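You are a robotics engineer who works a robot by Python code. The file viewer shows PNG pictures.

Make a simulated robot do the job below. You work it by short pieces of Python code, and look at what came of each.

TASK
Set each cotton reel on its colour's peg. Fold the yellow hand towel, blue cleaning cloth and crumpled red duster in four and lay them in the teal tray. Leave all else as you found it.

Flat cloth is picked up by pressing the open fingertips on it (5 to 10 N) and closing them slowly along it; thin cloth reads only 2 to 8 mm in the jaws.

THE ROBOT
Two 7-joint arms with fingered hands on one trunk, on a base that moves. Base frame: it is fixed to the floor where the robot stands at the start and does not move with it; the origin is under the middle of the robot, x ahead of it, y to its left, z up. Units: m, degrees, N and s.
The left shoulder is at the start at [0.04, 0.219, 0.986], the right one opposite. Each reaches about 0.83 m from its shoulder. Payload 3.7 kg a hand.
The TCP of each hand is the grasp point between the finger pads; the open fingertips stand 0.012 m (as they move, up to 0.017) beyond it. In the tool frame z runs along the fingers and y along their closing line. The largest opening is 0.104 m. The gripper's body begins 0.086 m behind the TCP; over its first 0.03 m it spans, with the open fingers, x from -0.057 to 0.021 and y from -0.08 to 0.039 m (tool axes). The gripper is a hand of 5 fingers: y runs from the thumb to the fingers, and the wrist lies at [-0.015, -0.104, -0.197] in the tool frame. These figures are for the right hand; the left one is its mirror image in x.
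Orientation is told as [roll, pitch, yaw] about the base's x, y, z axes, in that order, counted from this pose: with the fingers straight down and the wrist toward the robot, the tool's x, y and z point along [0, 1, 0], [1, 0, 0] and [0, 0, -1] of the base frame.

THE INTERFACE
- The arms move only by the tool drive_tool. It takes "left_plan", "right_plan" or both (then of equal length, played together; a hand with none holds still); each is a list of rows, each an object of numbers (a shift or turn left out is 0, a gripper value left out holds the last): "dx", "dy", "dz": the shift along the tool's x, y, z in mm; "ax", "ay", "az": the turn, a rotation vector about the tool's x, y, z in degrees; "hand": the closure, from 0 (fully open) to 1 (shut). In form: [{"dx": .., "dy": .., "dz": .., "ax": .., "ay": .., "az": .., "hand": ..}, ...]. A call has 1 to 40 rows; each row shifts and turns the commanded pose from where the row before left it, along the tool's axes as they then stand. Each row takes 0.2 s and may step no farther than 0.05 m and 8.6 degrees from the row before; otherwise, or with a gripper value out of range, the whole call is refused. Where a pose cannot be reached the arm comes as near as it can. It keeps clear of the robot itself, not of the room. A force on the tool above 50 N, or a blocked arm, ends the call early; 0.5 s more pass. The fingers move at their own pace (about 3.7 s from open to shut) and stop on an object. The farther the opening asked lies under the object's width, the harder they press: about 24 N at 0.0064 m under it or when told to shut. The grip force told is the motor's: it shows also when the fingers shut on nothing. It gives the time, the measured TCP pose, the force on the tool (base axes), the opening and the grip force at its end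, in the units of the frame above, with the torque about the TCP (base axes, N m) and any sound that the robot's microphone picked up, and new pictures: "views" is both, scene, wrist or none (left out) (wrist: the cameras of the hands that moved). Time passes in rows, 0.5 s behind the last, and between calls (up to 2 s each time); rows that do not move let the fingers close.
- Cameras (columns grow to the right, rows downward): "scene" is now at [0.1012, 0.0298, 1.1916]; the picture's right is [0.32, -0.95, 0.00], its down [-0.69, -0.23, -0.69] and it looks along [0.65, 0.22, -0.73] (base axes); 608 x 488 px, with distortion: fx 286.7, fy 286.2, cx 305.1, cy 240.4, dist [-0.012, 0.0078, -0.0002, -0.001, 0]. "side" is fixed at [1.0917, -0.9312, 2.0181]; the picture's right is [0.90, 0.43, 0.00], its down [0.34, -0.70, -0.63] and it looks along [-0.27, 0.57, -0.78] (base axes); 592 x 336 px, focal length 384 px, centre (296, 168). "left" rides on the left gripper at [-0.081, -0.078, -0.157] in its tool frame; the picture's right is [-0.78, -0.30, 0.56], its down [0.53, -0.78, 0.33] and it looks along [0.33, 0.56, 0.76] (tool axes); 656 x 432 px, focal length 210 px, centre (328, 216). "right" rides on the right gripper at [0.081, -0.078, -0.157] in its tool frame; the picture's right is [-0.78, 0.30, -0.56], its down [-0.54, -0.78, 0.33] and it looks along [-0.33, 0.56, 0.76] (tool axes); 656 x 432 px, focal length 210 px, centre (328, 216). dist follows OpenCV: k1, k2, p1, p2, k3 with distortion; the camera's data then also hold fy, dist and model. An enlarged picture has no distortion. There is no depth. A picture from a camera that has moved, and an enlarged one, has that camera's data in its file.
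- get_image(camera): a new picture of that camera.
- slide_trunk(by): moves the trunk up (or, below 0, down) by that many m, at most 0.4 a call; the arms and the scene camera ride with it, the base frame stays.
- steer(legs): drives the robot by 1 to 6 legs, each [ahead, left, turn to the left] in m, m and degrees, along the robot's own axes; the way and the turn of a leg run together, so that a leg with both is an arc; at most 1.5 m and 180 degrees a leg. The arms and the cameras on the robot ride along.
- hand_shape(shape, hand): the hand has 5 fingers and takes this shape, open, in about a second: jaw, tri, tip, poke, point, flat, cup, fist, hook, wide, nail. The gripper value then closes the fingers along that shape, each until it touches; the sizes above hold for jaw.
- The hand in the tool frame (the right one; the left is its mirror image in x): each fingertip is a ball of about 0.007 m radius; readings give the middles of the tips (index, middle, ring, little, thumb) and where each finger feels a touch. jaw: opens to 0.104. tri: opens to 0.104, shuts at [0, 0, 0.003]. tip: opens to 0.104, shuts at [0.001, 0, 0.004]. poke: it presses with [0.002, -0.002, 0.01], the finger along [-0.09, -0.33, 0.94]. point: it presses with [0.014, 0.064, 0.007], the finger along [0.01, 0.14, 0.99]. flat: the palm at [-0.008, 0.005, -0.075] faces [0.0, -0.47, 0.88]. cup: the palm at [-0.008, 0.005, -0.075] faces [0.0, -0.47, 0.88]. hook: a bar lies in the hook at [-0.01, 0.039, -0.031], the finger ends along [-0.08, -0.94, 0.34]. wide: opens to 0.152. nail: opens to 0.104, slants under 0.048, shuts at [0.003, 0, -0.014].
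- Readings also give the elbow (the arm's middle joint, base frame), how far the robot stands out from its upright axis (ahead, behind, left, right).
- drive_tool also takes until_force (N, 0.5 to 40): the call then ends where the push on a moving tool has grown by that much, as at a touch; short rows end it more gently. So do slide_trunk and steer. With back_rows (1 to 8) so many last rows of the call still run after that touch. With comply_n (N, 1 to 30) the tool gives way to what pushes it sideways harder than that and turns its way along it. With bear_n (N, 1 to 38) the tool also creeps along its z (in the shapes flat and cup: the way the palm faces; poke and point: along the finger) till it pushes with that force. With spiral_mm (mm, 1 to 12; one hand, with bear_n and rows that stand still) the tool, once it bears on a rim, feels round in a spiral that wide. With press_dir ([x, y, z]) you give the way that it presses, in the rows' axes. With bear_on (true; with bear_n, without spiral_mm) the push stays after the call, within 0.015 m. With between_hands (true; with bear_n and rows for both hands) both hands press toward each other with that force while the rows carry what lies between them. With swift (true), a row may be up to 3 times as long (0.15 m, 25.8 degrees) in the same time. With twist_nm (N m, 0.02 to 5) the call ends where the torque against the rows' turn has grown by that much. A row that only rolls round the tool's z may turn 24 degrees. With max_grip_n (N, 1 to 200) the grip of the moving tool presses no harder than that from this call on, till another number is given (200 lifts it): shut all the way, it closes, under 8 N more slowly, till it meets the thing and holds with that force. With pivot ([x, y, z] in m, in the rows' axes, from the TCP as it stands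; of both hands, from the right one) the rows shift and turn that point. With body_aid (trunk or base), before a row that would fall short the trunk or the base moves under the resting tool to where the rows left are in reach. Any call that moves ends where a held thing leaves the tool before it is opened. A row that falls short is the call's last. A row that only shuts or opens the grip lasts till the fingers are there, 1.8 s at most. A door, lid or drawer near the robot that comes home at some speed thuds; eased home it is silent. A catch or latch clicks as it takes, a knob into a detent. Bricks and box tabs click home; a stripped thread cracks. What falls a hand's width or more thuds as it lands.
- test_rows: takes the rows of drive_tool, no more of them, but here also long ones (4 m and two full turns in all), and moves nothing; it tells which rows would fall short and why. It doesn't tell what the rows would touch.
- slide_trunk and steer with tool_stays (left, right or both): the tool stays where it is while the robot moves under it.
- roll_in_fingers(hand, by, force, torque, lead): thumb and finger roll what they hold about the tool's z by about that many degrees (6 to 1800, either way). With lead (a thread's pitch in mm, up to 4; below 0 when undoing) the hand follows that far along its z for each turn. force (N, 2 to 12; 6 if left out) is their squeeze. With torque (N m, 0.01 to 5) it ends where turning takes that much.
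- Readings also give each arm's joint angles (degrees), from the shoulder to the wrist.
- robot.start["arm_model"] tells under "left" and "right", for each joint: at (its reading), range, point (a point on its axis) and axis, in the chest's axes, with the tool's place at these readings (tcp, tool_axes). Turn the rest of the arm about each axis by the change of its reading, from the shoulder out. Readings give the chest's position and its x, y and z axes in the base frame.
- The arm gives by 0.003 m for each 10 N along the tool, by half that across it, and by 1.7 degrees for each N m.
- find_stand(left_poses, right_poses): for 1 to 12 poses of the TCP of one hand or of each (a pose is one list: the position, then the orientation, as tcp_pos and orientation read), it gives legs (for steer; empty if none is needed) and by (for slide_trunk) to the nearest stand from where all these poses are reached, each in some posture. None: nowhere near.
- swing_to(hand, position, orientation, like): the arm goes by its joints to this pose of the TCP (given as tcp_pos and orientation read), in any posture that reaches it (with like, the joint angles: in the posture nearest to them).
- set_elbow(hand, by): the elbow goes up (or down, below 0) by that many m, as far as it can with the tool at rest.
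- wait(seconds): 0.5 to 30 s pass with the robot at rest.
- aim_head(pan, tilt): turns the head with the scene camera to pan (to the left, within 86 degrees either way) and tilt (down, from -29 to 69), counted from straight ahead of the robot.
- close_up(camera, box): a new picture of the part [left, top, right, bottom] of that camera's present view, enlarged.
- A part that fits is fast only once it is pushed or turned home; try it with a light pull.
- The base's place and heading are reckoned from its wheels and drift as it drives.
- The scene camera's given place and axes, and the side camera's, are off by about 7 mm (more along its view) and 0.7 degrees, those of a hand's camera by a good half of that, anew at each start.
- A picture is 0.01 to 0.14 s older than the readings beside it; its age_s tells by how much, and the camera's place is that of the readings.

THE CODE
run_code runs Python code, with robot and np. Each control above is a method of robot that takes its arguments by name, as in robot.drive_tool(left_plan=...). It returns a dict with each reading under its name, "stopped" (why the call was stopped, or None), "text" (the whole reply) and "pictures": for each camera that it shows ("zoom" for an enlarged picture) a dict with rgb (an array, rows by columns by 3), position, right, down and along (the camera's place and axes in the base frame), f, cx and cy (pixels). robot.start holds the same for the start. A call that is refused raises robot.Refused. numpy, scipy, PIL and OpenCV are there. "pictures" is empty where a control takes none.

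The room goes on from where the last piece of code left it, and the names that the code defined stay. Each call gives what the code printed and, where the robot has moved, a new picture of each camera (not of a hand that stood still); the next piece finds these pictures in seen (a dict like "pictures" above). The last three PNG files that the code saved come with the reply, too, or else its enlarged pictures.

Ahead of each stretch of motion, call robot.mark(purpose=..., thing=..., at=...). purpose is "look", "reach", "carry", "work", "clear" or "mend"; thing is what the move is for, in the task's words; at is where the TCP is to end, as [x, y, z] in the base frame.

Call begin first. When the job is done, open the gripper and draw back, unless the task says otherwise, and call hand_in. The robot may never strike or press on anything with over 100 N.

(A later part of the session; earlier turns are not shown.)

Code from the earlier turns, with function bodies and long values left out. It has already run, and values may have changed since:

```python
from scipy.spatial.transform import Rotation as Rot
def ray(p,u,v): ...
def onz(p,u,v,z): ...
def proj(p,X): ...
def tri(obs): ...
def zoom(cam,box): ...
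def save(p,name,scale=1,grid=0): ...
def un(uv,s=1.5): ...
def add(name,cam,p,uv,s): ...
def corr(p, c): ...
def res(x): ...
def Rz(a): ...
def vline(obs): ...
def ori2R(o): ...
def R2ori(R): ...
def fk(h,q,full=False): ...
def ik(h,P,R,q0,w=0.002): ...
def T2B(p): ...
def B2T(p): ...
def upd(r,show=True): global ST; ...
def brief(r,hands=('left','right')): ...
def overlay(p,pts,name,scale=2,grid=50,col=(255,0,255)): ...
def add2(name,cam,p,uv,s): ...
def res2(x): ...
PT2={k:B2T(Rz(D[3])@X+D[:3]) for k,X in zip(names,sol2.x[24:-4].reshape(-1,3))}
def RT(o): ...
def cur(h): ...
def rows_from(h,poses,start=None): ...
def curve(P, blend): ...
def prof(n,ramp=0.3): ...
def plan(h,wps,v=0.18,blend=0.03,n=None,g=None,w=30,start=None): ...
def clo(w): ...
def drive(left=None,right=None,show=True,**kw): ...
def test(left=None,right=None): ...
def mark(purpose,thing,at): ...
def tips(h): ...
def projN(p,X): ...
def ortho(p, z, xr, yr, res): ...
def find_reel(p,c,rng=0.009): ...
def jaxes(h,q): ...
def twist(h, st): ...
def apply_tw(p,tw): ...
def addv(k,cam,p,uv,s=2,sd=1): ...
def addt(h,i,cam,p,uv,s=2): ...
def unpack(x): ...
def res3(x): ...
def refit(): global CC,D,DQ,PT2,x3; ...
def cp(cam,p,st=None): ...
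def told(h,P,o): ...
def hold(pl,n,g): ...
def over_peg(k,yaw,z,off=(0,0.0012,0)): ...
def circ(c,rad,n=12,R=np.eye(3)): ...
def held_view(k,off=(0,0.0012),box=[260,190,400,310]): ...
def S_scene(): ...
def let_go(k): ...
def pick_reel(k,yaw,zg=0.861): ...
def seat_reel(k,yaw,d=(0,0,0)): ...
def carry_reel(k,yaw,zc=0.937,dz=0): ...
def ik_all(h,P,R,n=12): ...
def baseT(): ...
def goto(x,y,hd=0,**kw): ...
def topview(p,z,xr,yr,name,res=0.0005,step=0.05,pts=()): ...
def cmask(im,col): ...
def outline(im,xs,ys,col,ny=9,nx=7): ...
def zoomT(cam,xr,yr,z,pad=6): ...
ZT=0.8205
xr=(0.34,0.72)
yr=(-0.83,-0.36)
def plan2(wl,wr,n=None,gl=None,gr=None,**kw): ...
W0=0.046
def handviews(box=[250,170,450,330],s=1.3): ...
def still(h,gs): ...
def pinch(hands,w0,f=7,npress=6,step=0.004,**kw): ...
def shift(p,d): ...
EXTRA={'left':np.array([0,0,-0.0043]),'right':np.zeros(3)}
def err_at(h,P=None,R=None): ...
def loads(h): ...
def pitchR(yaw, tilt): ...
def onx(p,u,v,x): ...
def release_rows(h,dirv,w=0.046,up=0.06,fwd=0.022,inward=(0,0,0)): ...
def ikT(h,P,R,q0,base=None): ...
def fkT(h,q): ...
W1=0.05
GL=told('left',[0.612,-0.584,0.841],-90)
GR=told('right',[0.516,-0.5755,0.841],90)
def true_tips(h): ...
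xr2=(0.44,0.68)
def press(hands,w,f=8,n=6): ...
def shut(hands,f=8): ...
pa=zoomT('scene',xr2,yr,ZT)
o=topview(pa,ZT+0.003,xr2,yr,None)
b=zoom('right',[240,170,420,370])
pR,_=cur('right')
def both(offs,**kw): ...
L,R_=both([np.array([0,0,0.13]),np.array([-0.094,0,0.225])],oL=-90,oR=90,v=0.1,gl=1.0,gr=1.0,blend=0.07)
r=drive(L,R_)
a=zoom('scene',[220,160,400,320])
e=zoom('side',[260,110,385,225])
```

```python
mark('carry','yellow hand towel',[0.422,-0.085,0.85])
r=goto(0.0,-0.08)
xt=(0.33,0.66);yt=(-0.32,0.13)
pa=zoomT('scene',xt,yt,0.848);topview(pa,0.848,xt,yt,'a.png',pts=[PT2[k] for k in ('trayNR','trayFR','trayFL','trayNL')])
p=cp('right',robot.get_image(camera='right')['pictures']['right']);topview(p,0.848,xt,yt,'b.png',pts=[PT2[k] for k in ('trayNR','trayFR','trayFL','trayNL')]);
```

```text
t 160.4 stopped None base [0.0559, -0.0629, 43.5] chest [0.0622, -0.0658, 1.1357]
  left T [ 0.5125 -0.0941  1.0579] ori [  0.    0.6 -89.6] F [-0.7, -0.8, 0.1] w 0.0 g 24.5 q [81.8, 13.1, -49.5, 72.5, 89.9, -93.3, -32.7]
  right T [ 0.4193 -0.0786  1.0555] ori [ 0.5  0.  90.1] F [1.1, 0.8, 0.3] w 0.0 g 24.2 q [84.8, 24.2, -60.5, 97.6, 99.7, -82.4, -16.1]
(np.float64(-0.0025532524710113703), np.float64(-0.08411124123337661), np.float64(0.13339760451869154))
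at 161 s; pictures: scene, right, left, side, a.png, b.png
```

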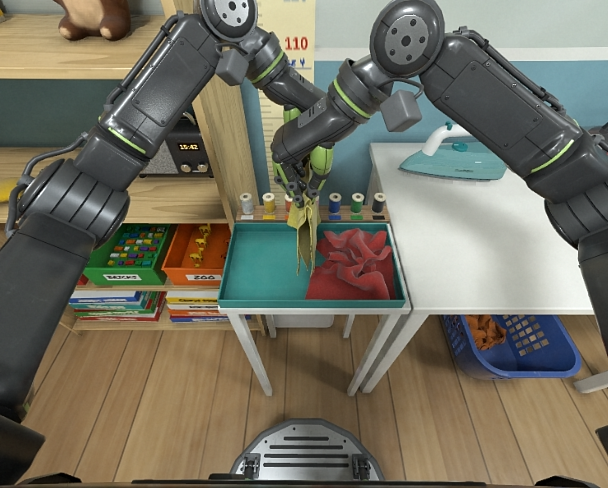

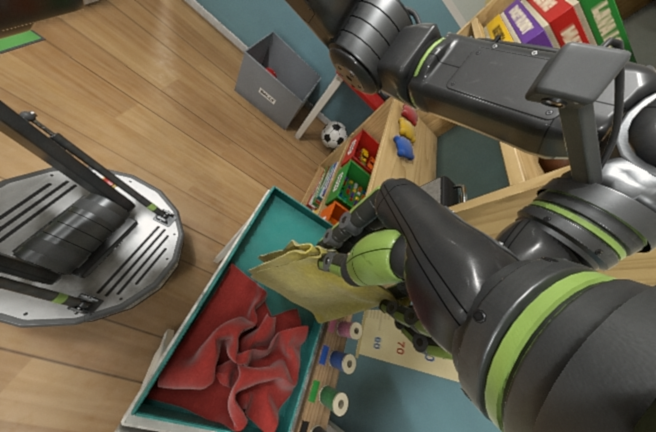

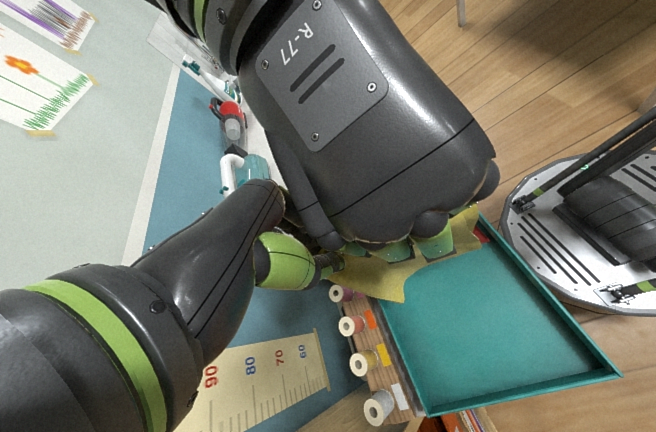

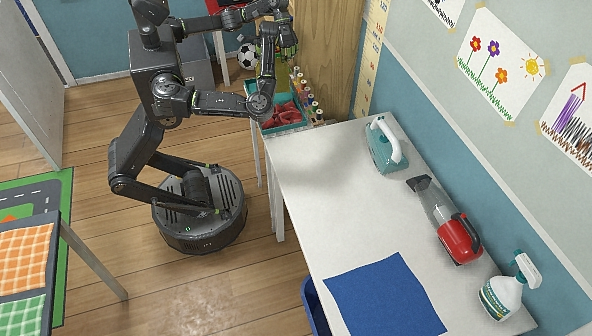

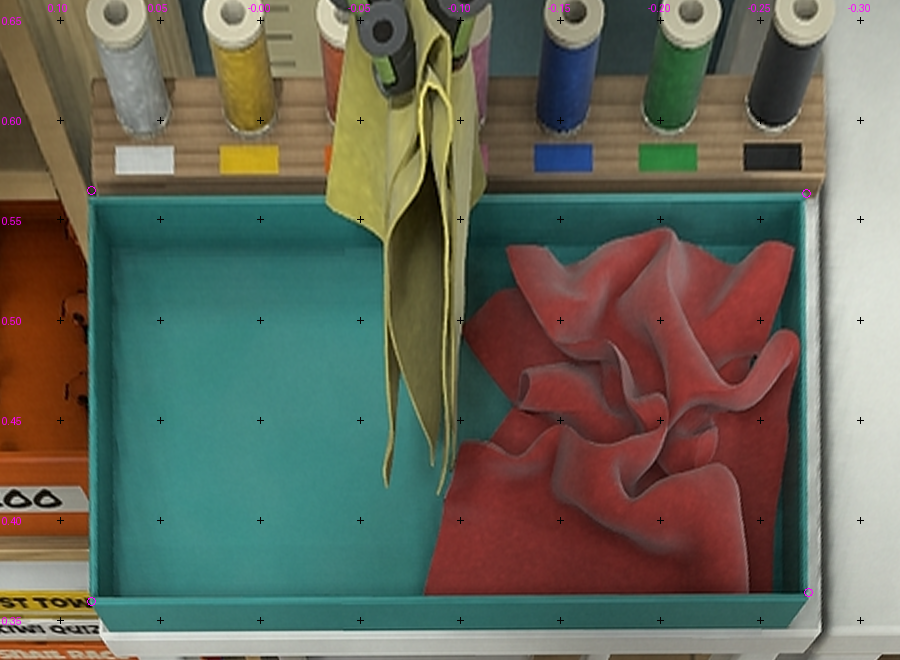

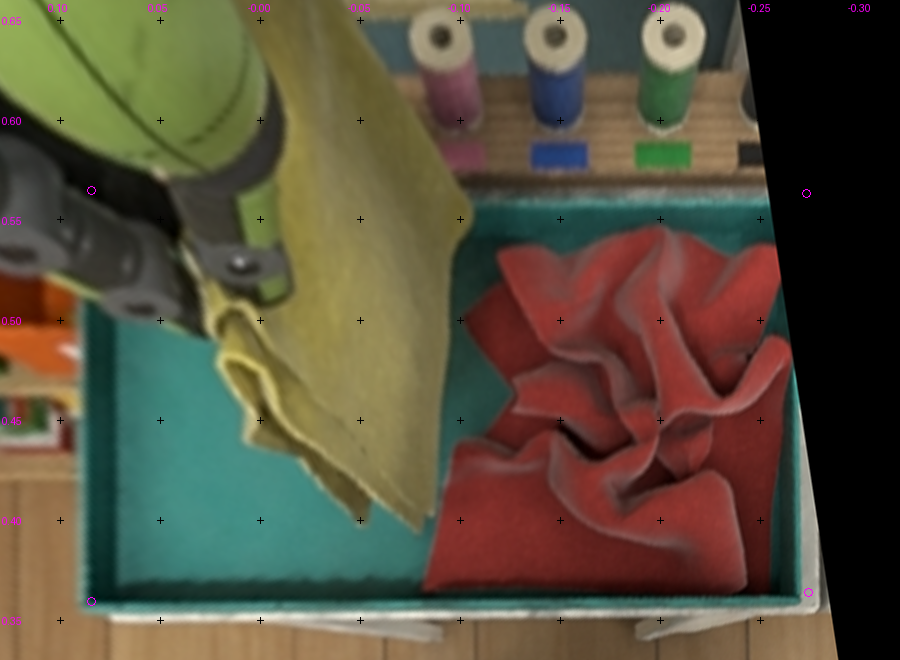

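```python
y_now=-0.0865;z_now=1.054
way=[(0.09,1.05),(0.118,1.032),(0.06,1.0),(-0.058,0.878),(-0.078,0.854)]
L,R_=both([np.array([0.001,y-y_now,z-z_now]) for y,z in way],oL=-90,oR=90,v=0.11,gl=1.0,gr=1.0,blend=0.03)
print(len(L));test(L,R_)
mark('carry','yellow hand towel',R_[-1][0])
r=drive(L,R_)
pa=zoomT('scene',xt,yt,0.83);save(pa,'a.png',1.7)
b=zoom('left',[300,150,656,432]);save(b,'b.png',1.5)
e=zoom('side',[235,60,325,140]);save(e,'c.png',1.6)
```

```text
28
every row is in reach
left fingertips at the last pose, as now bent (base frame): [[0.431, 0.282, 0.853], [0.442, 0.296, 0.854], [0.451, 0.31, 0.857], [0.464, 0.32, 0.87], [0.425, 0.295, 0.854]]
right fingertips at the last pose, as now bent (base frame): [[0.346, 0.237, 0.851], [0.36, 0.249, 0.85], [0.373, 0.258, 0.855], [0.383, 0.27, 0.867], [0.36, 0.233, 0.851]]
t 169.1 stopped None base [0.0557, -0.0627, 43.5] chest [0.0609, -0.0646, 1.1355]
  left T [ 0.5136 -0.0842  0.8582] ori [ -0.1  -0.2 -89.9] F [-0.5, 0.1, 0.1] w 0.0 g 24.0 q [59.9, 16.9, -53.6, 75.3, 80.5, -78.5, -45.0]
  right T [ 0.421  -0.0688  0.8557] ori [-0.1  0.1 90. ] F [0.3, 0.3, 0.4] w 0.0 g 23.9 q [74.5, 28.5, -84.9, 99.2, 90.4, -55.4, -24.4]
at 169 s; pictures: scene, right, left, side, a.png, b.png, c.png
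```

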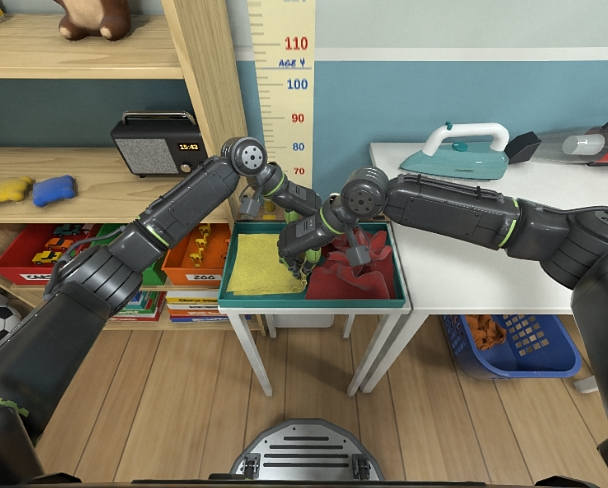

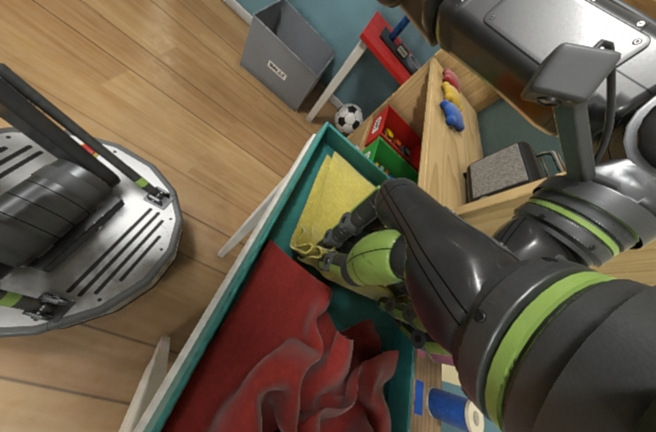

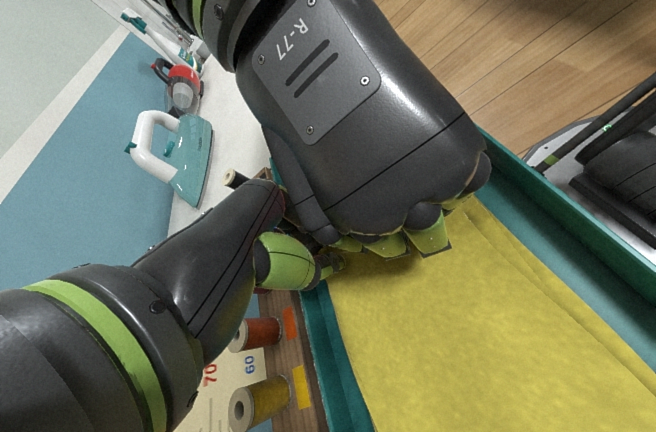

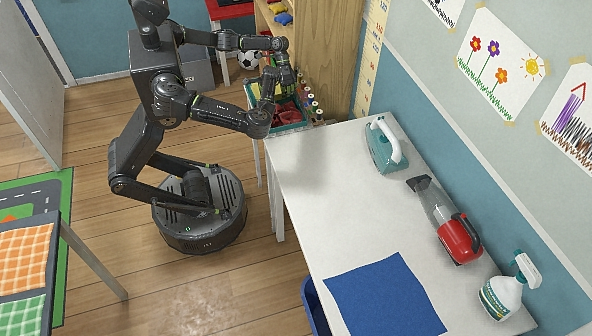

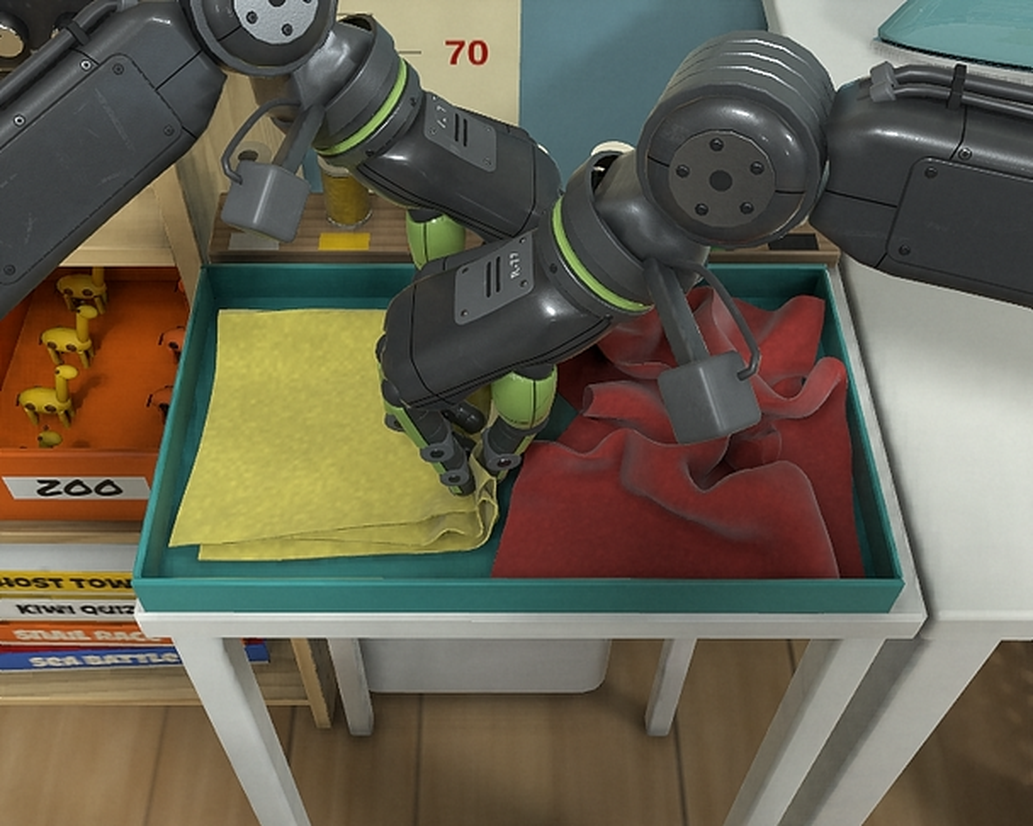

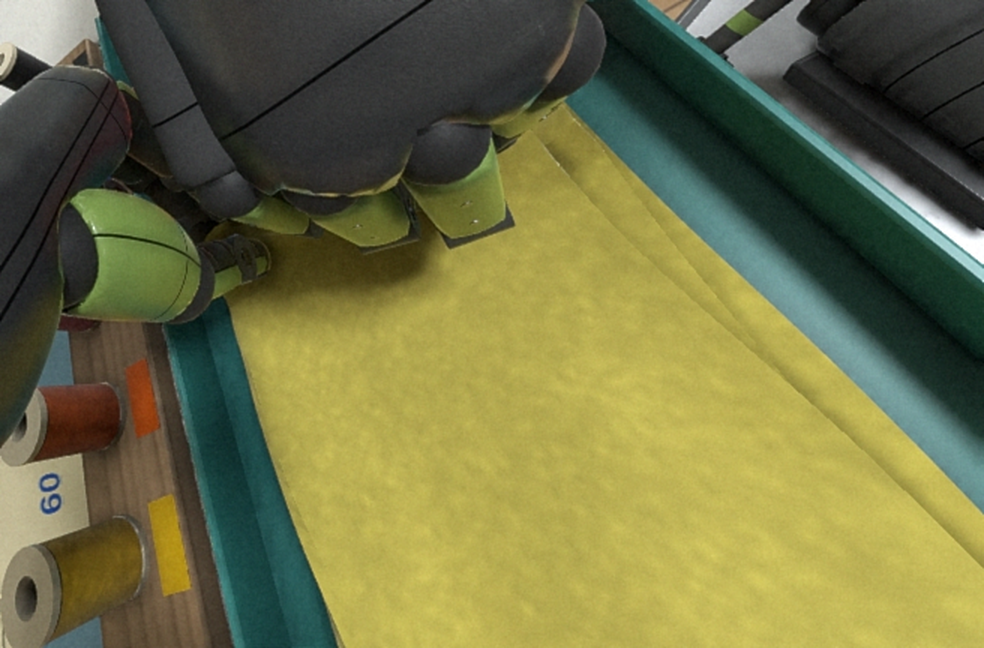

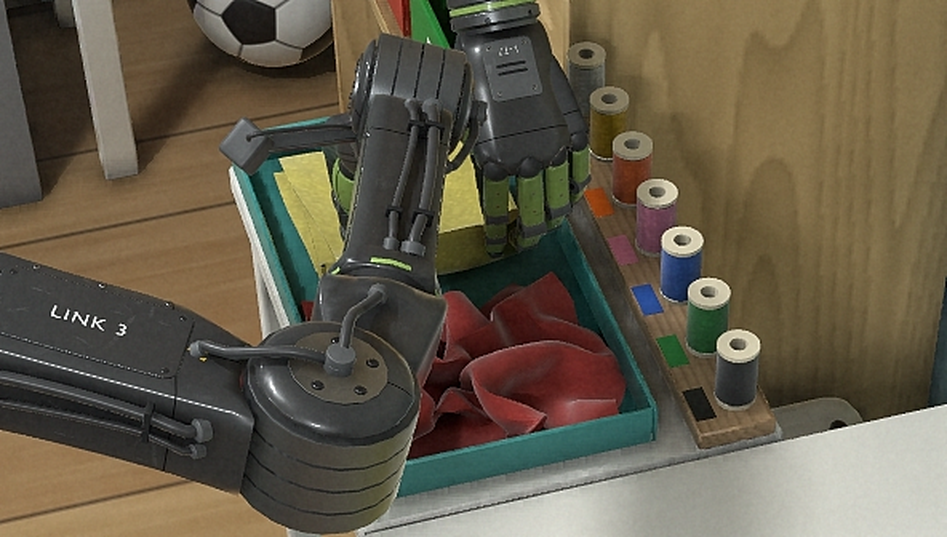

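```python
mark('clear','yellow hand towel',cur('right')[0]+[0,-0.02,0.085])
r=drive(release_rows('left',[0,-1,0],w=0.04,up=0.085,fwd=0.018),release_rows('right',[0,-1,0],w=0.04,up=0.085,fwd=0.018))
pa=zoomT('scene',xt,yt,0.83);save(pa,'a.png',1.7)
b=zoom('right',[230,110,430,350]);save(b,'b.png',1.5)
e=zoom('side',[235,60,325,140]);save(e,'c.png',1.6)
```

```text
t 171.9 stopped None base [0.0557, -0.0627, 43.5] chest [0.061, -0.0647, 1.1359]
  left T [ 0.5135 -0.1024  0.9429] ori [ -0.1  -0.1 -90. ] F [0.0, 0.0, -0.3] w 0.0406 g 0.0 q [68.1, 13.9, -51.1, 76.0, 82.6, -85.3, -38.0]
  right T [ 0.4205 -0.0868  0.9408] ori [ 0.   0.2 90.1] F [0.0, 0.2, -0.1] w 0.0393 g 0.1 q [82.4, 31.7, -79.7, 102.7, 98.1, -63.0, -22.3]
at 172 s; pictures: scene, right, left, side, a.png, b.png, c.png
```

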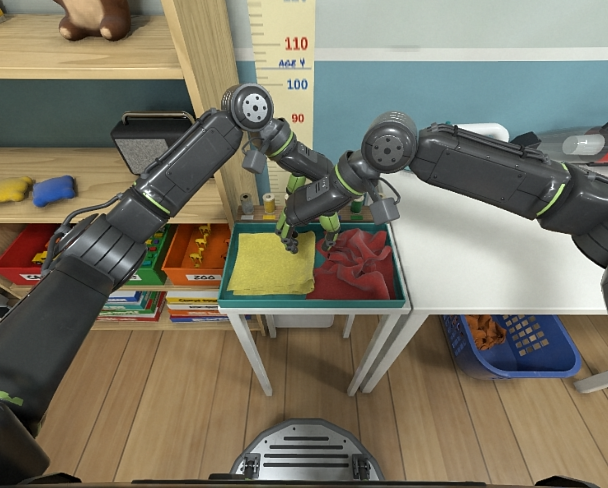

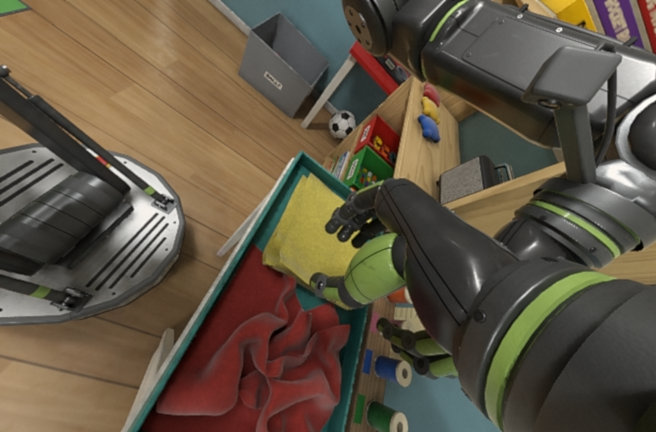

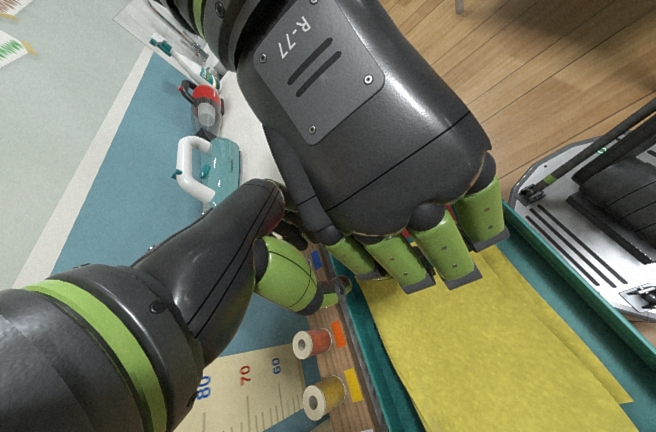

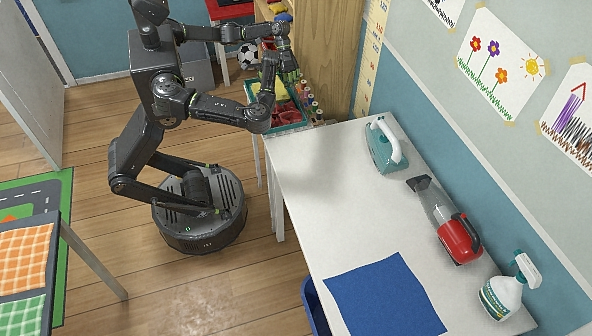

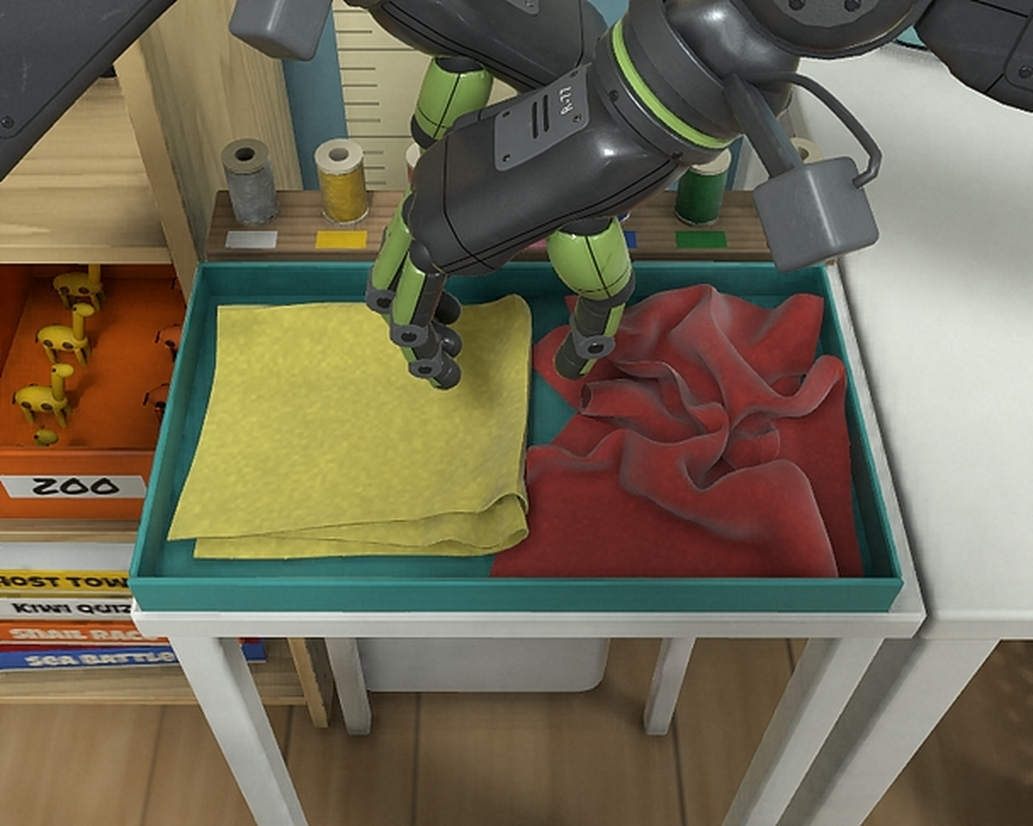

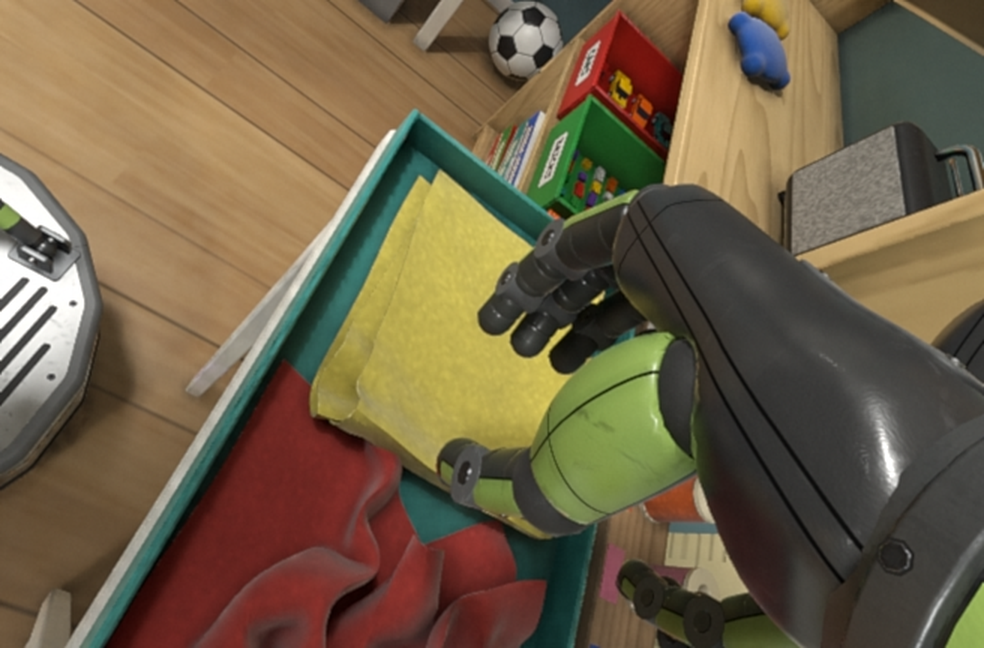

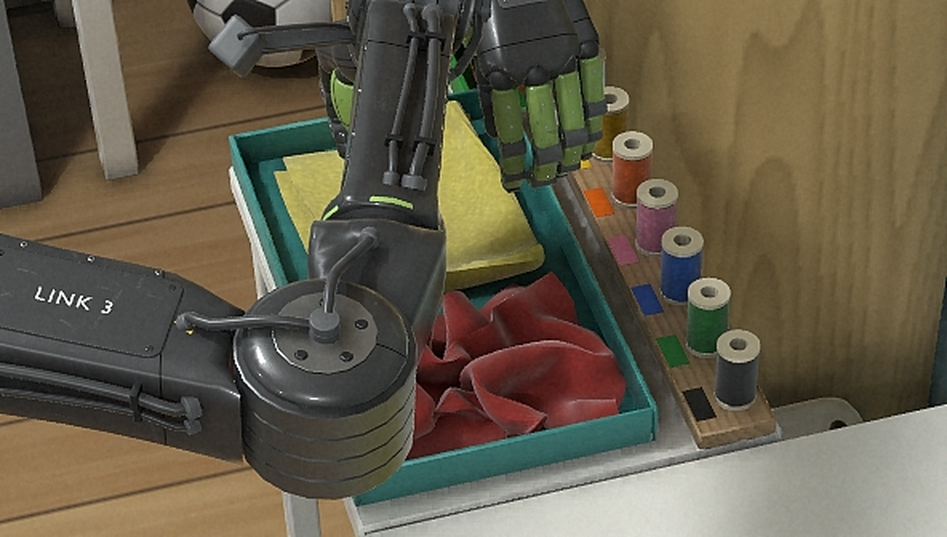

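```python
mark('reach','blue cleaning cloth',[0.53,-1.2,0.83])
r=goto(0.0,-1.075)
xr=(0.34,0.72);yr=(-1.29,-0.88)
ZB=0.8195
pa=zoomT('scene',xr,yr,ZB);o=topview(pa,ZB,xr,yr,'a.png');outline(*o,'blue')
p=cp('right',robot.get_image(camera='right')['pictures']['right']);o=topview(p,ZB,xr,yr,'b.png');outline(*o,'blue');
```

```text
t 177.2 stopped None base [0.7424, -0.7739, 44.2] chest [0.7458, -0.7705, 1.1357]
  left T [ 0.5272 -1.0783  0.9429] ori [ -0.1  -0.1 -89.2] F [-0.1, 0.1, 0.2] w 0.0406 g 0.1 q [68.1, 13.9, -51.1, 76.0, 82.6, -85.3, -38.0]
  right T [ 0.4339 -1.0635  0.9406] ori [-0.   0.1 90.9] F [0.3, 0.0, 0.1] w 0.0393 g 0.0 q [82.4, 31.5, -79.7, 102.7, 98.0, -63.0, -22.2]
(np.float64(0.00829710388270595), np.float64(-1.072385251701626), np.float64(0.8333976045186944))
blue area 0.0569 x 0.393..0.698 y -1.224..-0.926
 at y: near,far,mid ['-0.946: 0.393 0.677 0.535', '-0.978: 0.401 0.680 0.541', '-1.011: 0.408 0.519 0.463', '-1.043: 0.411 0.591 0.501', '-1.075: 0.412 0.613 0.512', '-1.107: 0.414 0.577 0.496', '-1.139: 0.417 0.646 0.531', '-1.172: 0.418 0.675 0.546', '-1.204: 0.416 0.698 0.557']
 at x: left,right,mid ['0.678: -0.955 -1.206 -1.081', '0.634: -0.934 -1.211 -1.073', '0.590: -0.939 -1.218 -1.079', '0.546: -0.939 -1.221 -1.080', '0.502: -0.941 -1.219 -1.080', '0.458: -0.945 -1.220 -1.083', '0.414: -0.945 -1.105 -1.025']
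blue area 0.0551 x 0.393..0.692 y -1.221..-0.937
 at y: near,far,mid ['-0.957: 0.396 0.530 0.463', '-0.987: 0.404 0.676 0.540', '-1.018: 0.409 0.683 0.546', '-1.048: 0.411 0.688 0.549', '-1.079: 0.412 0.642 0.527', '-1.109: 0.415 0.689 0.552', '-1.140: 0.418 0.687 0.552', '-1.170: 0.418 0.690 0.554', '-1.200: 0.417 0.639 0.528']
 at x: left,right,mid ['0.672: -0.986 -1.195 -1.090', '0.629: -1.023 -1.202 -1.112', '0.586: -1.056 -1.208 -1.132', '0.543: -0.968 -1.215 -1.092', '0.500: -0.970 -1.215 -1.093', '0.457: -0.942 -1.216 -1.079', '0.414: -0.941 -1.103 -1.022']
at 177 s; pictures: scene, right, left, side, a.png, b.png
```

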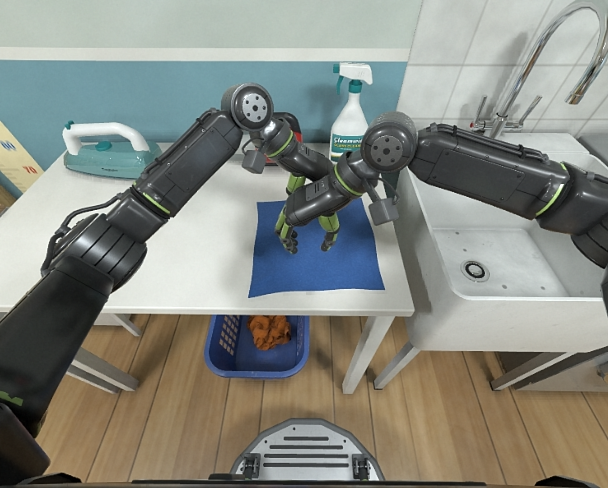

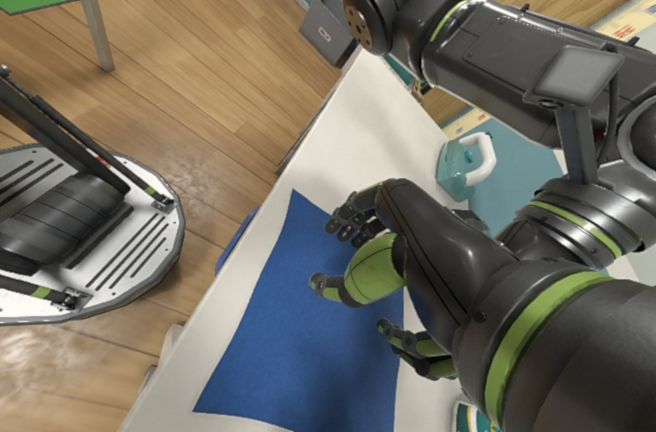

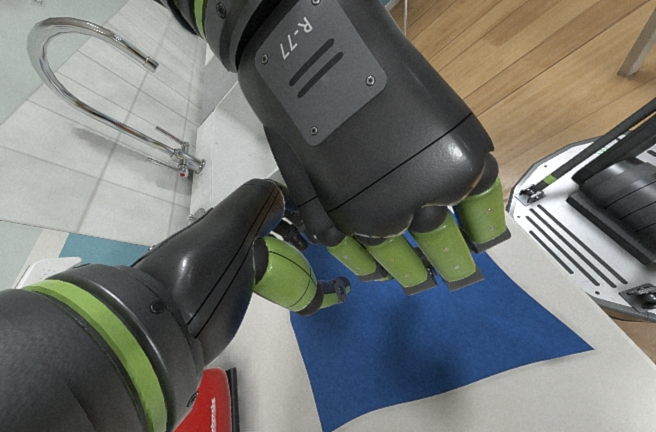

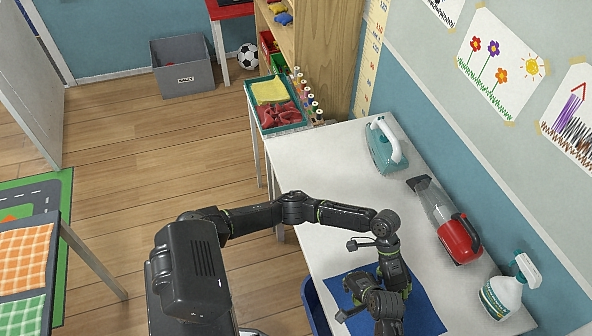

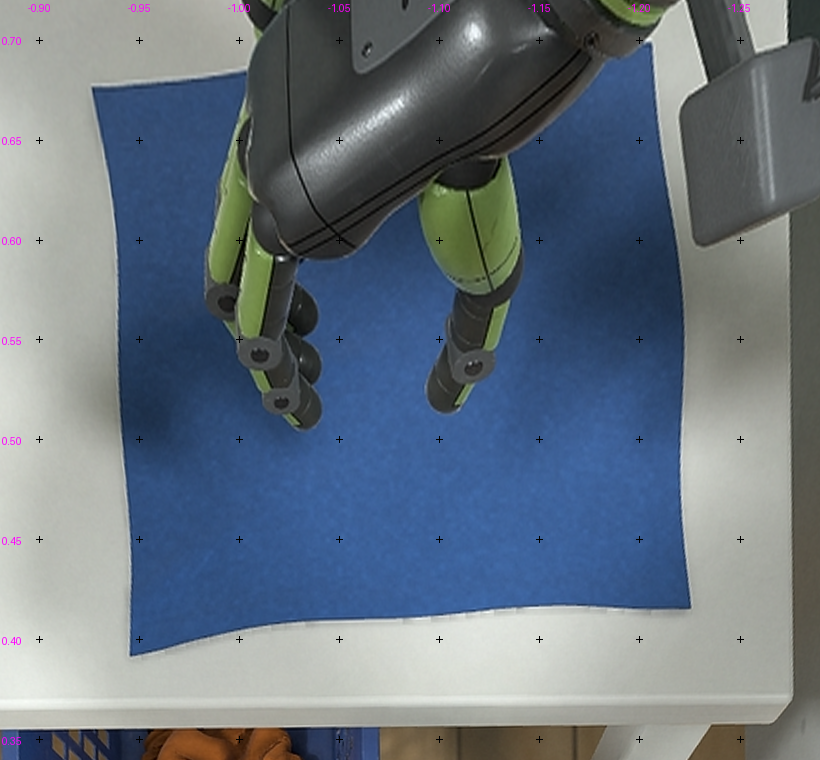

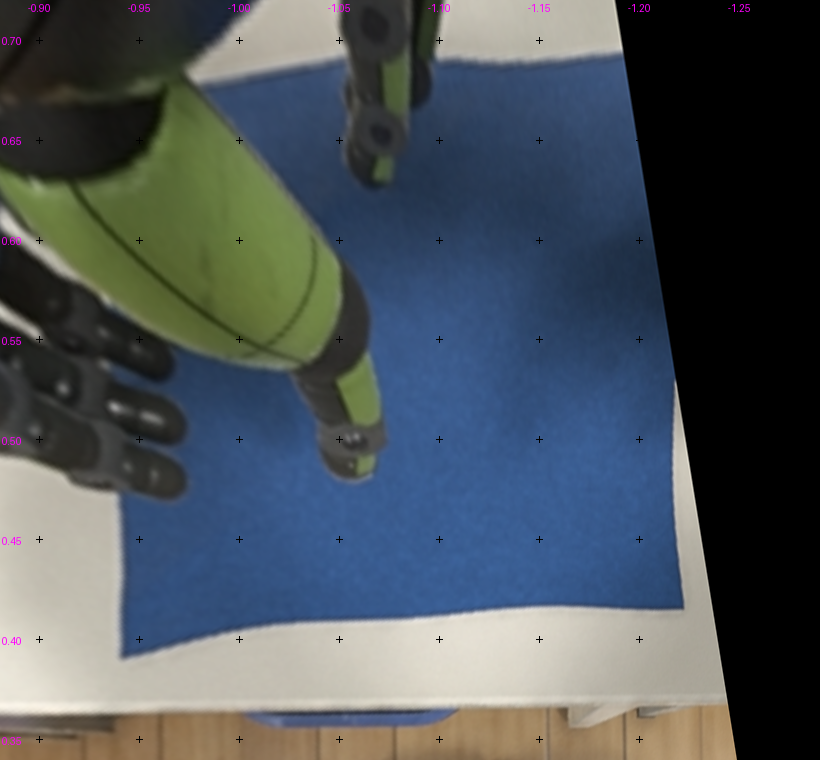

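```python
EXTRA['right']=np.array([0,-0.002,0])
yb=4.5
GL=told('left',[0.5365,-0.961,0.837],yb);GR=told('right',[0.556,-1.199,0.837],yb)
pL,_=cur('left');pR,_=cur('right')
L,R_=plan2([([pL[0]+0.005,-1.0,0.935],-65),(GL+[0,0,0.045],yb-4),(GL,yb)],[([pR[0]+0.02,-1.15,0.935],65),(GR+[0,0,0.045],yb+4),(GR,yb)],gl=clo(W0),gr=clo(W0),v=0.15,w=38,blend=0.04,n=20)
print(len(L),[max(np.degrees(Rot.from_matrix(a[1].T@b[1]).magnitude()) for a,b in zip(X[:-1],X[1:])) for X in (L,R_)]);test(L,R_)
```

```text
20 [np.float64(6.668012977408703), np.float64(6.301254096301685)]
every row is in reach
left fingertips at the last pose, as now bent (base frame): [[1.073, -0.317, 0.838], [1.061, -0.305, 0.838], [1.048, -0.294, 0.842], [1.039, -0.282, 0.854], [1.032, -0.353, 0.839]]
right fingertips at the last pose, as now bent (base frame): [[1.239, -0.462, 0.834], [1.251, -0.474, 0.834], [1.264, -0.485, 0.838], [1.276, -0.494, 0.85], [1.206, -0.507, 0.835]]
at 177 s; pictures: scene, side
```

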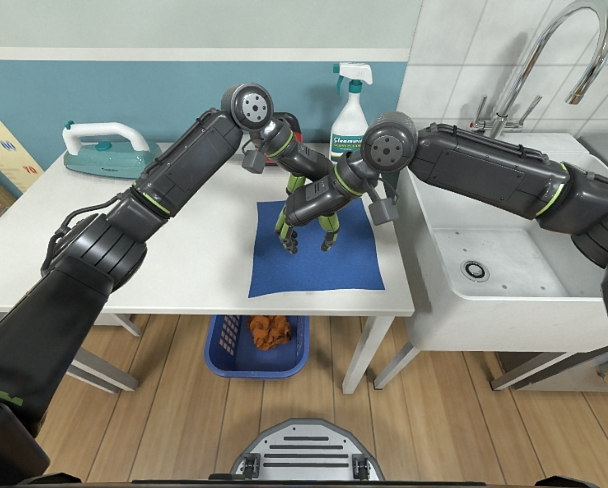

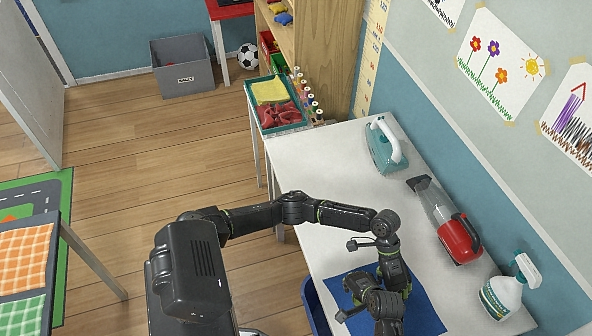

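```python
r=drive(L,R_)
for h in ('left','right'):
    p=cp(h,robot.get_image(camera=h)['pictures'][h]);o=topview(p,ZB,xr,yr,h+'.png',pts=true_tips(h));outline(*o,'blue')
pa=zoomT('scene',xr,yr,ZB);overlay(pa,[T2B(t) for t in true_tips('left')+true_tips('right')],'c.png',1.5)
```

```text
t 181.6 stopped None base [0.7421, -0.7736, 44.2] chest [0.7441, -0.7691, 1.1358]
  left T [ 0.5352 -0.9631  0.8413] ori [0.2 0.  4.6] F [-0.2, 0.1, 0.1] w 0.0452 g 0.0 q [49.0, 25.9, -55.3, 104.2, 23.0, -91.4, 58.4]
  right T [ 0.5563 -1.1945  0.838 ] ori [-0.1  0.   4.6] F [0.1, -0.1, 0.1] w 0.0449 g 0.0 q [72.8, 39.2, -85.7, 101.8, 41.9, -68.8, 66.4]
blue area 0.0664 x 0.409..0.707 y -1.221..-0.923
 at y: near,far,mid ['-0.943: 0.469 0.681 0.575', '-0.975: 0.411 0.685 0.548', '-1.007: 0.409 0.691 0.550', '-1.039: 0.412 0.698 0.555', '-1.072: 0.413 0.702 0.557', '-1.104: 0.436 0.701 0.568', '-1.136: 0.479 0.700 0.589', '-1.169: 0.523 0.703 0.613', '-1.201: 0.566 0.700 0.633']
 at x: left,right,mid ['0.687: -0.984 -1.205 -1.094', '0.644: -0.931 -1.214 -1.073', '0.601: -0.951 -1.195 -1.073', '0.558: -0.937 -1.195 -1.066', '0.515: -0.932 -1.163 -1.048', '0.472: -0.943 -1.131 -1.037', '0.429: -0.945 -1.099 -1.022']
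blue area 0.0659 x 0.411..0.698 y -1.222..-0.924
 at y: near,far,mid ['-0.944: 0.540 0.679 0.609', '-0.976: 0.509 0.682 0.595', '-1.009: 0.478 0.687 0.583', '-1.041: 0.448 0.692 0.570', '-1.073: 0.417 0.695 0.556', '-1.105: 0.414 0.694 0.554', '-1.137: 0.417 0.692 0.554', '-1.170: 0.418 0.694 0.556', '-1.202: 0.423 0.682 0.552']
 at x: left,right,mid ['0.678: -0.928 -1.202 -1.065', '0.637: -0.929 -1.195 -1.062', '0.596: -0.943 -1.187 -1.065', '0.555: -0.934 -1.218 -1.076', '0.514: -0.971 -1.218 -1.095', '0.473: -1.015 -1.218 -1.116', '0.432: -1.058 -1.222 -1.140']
at 182 s; pictures: scene, right, left, side, left.png, right.png, c.png
```

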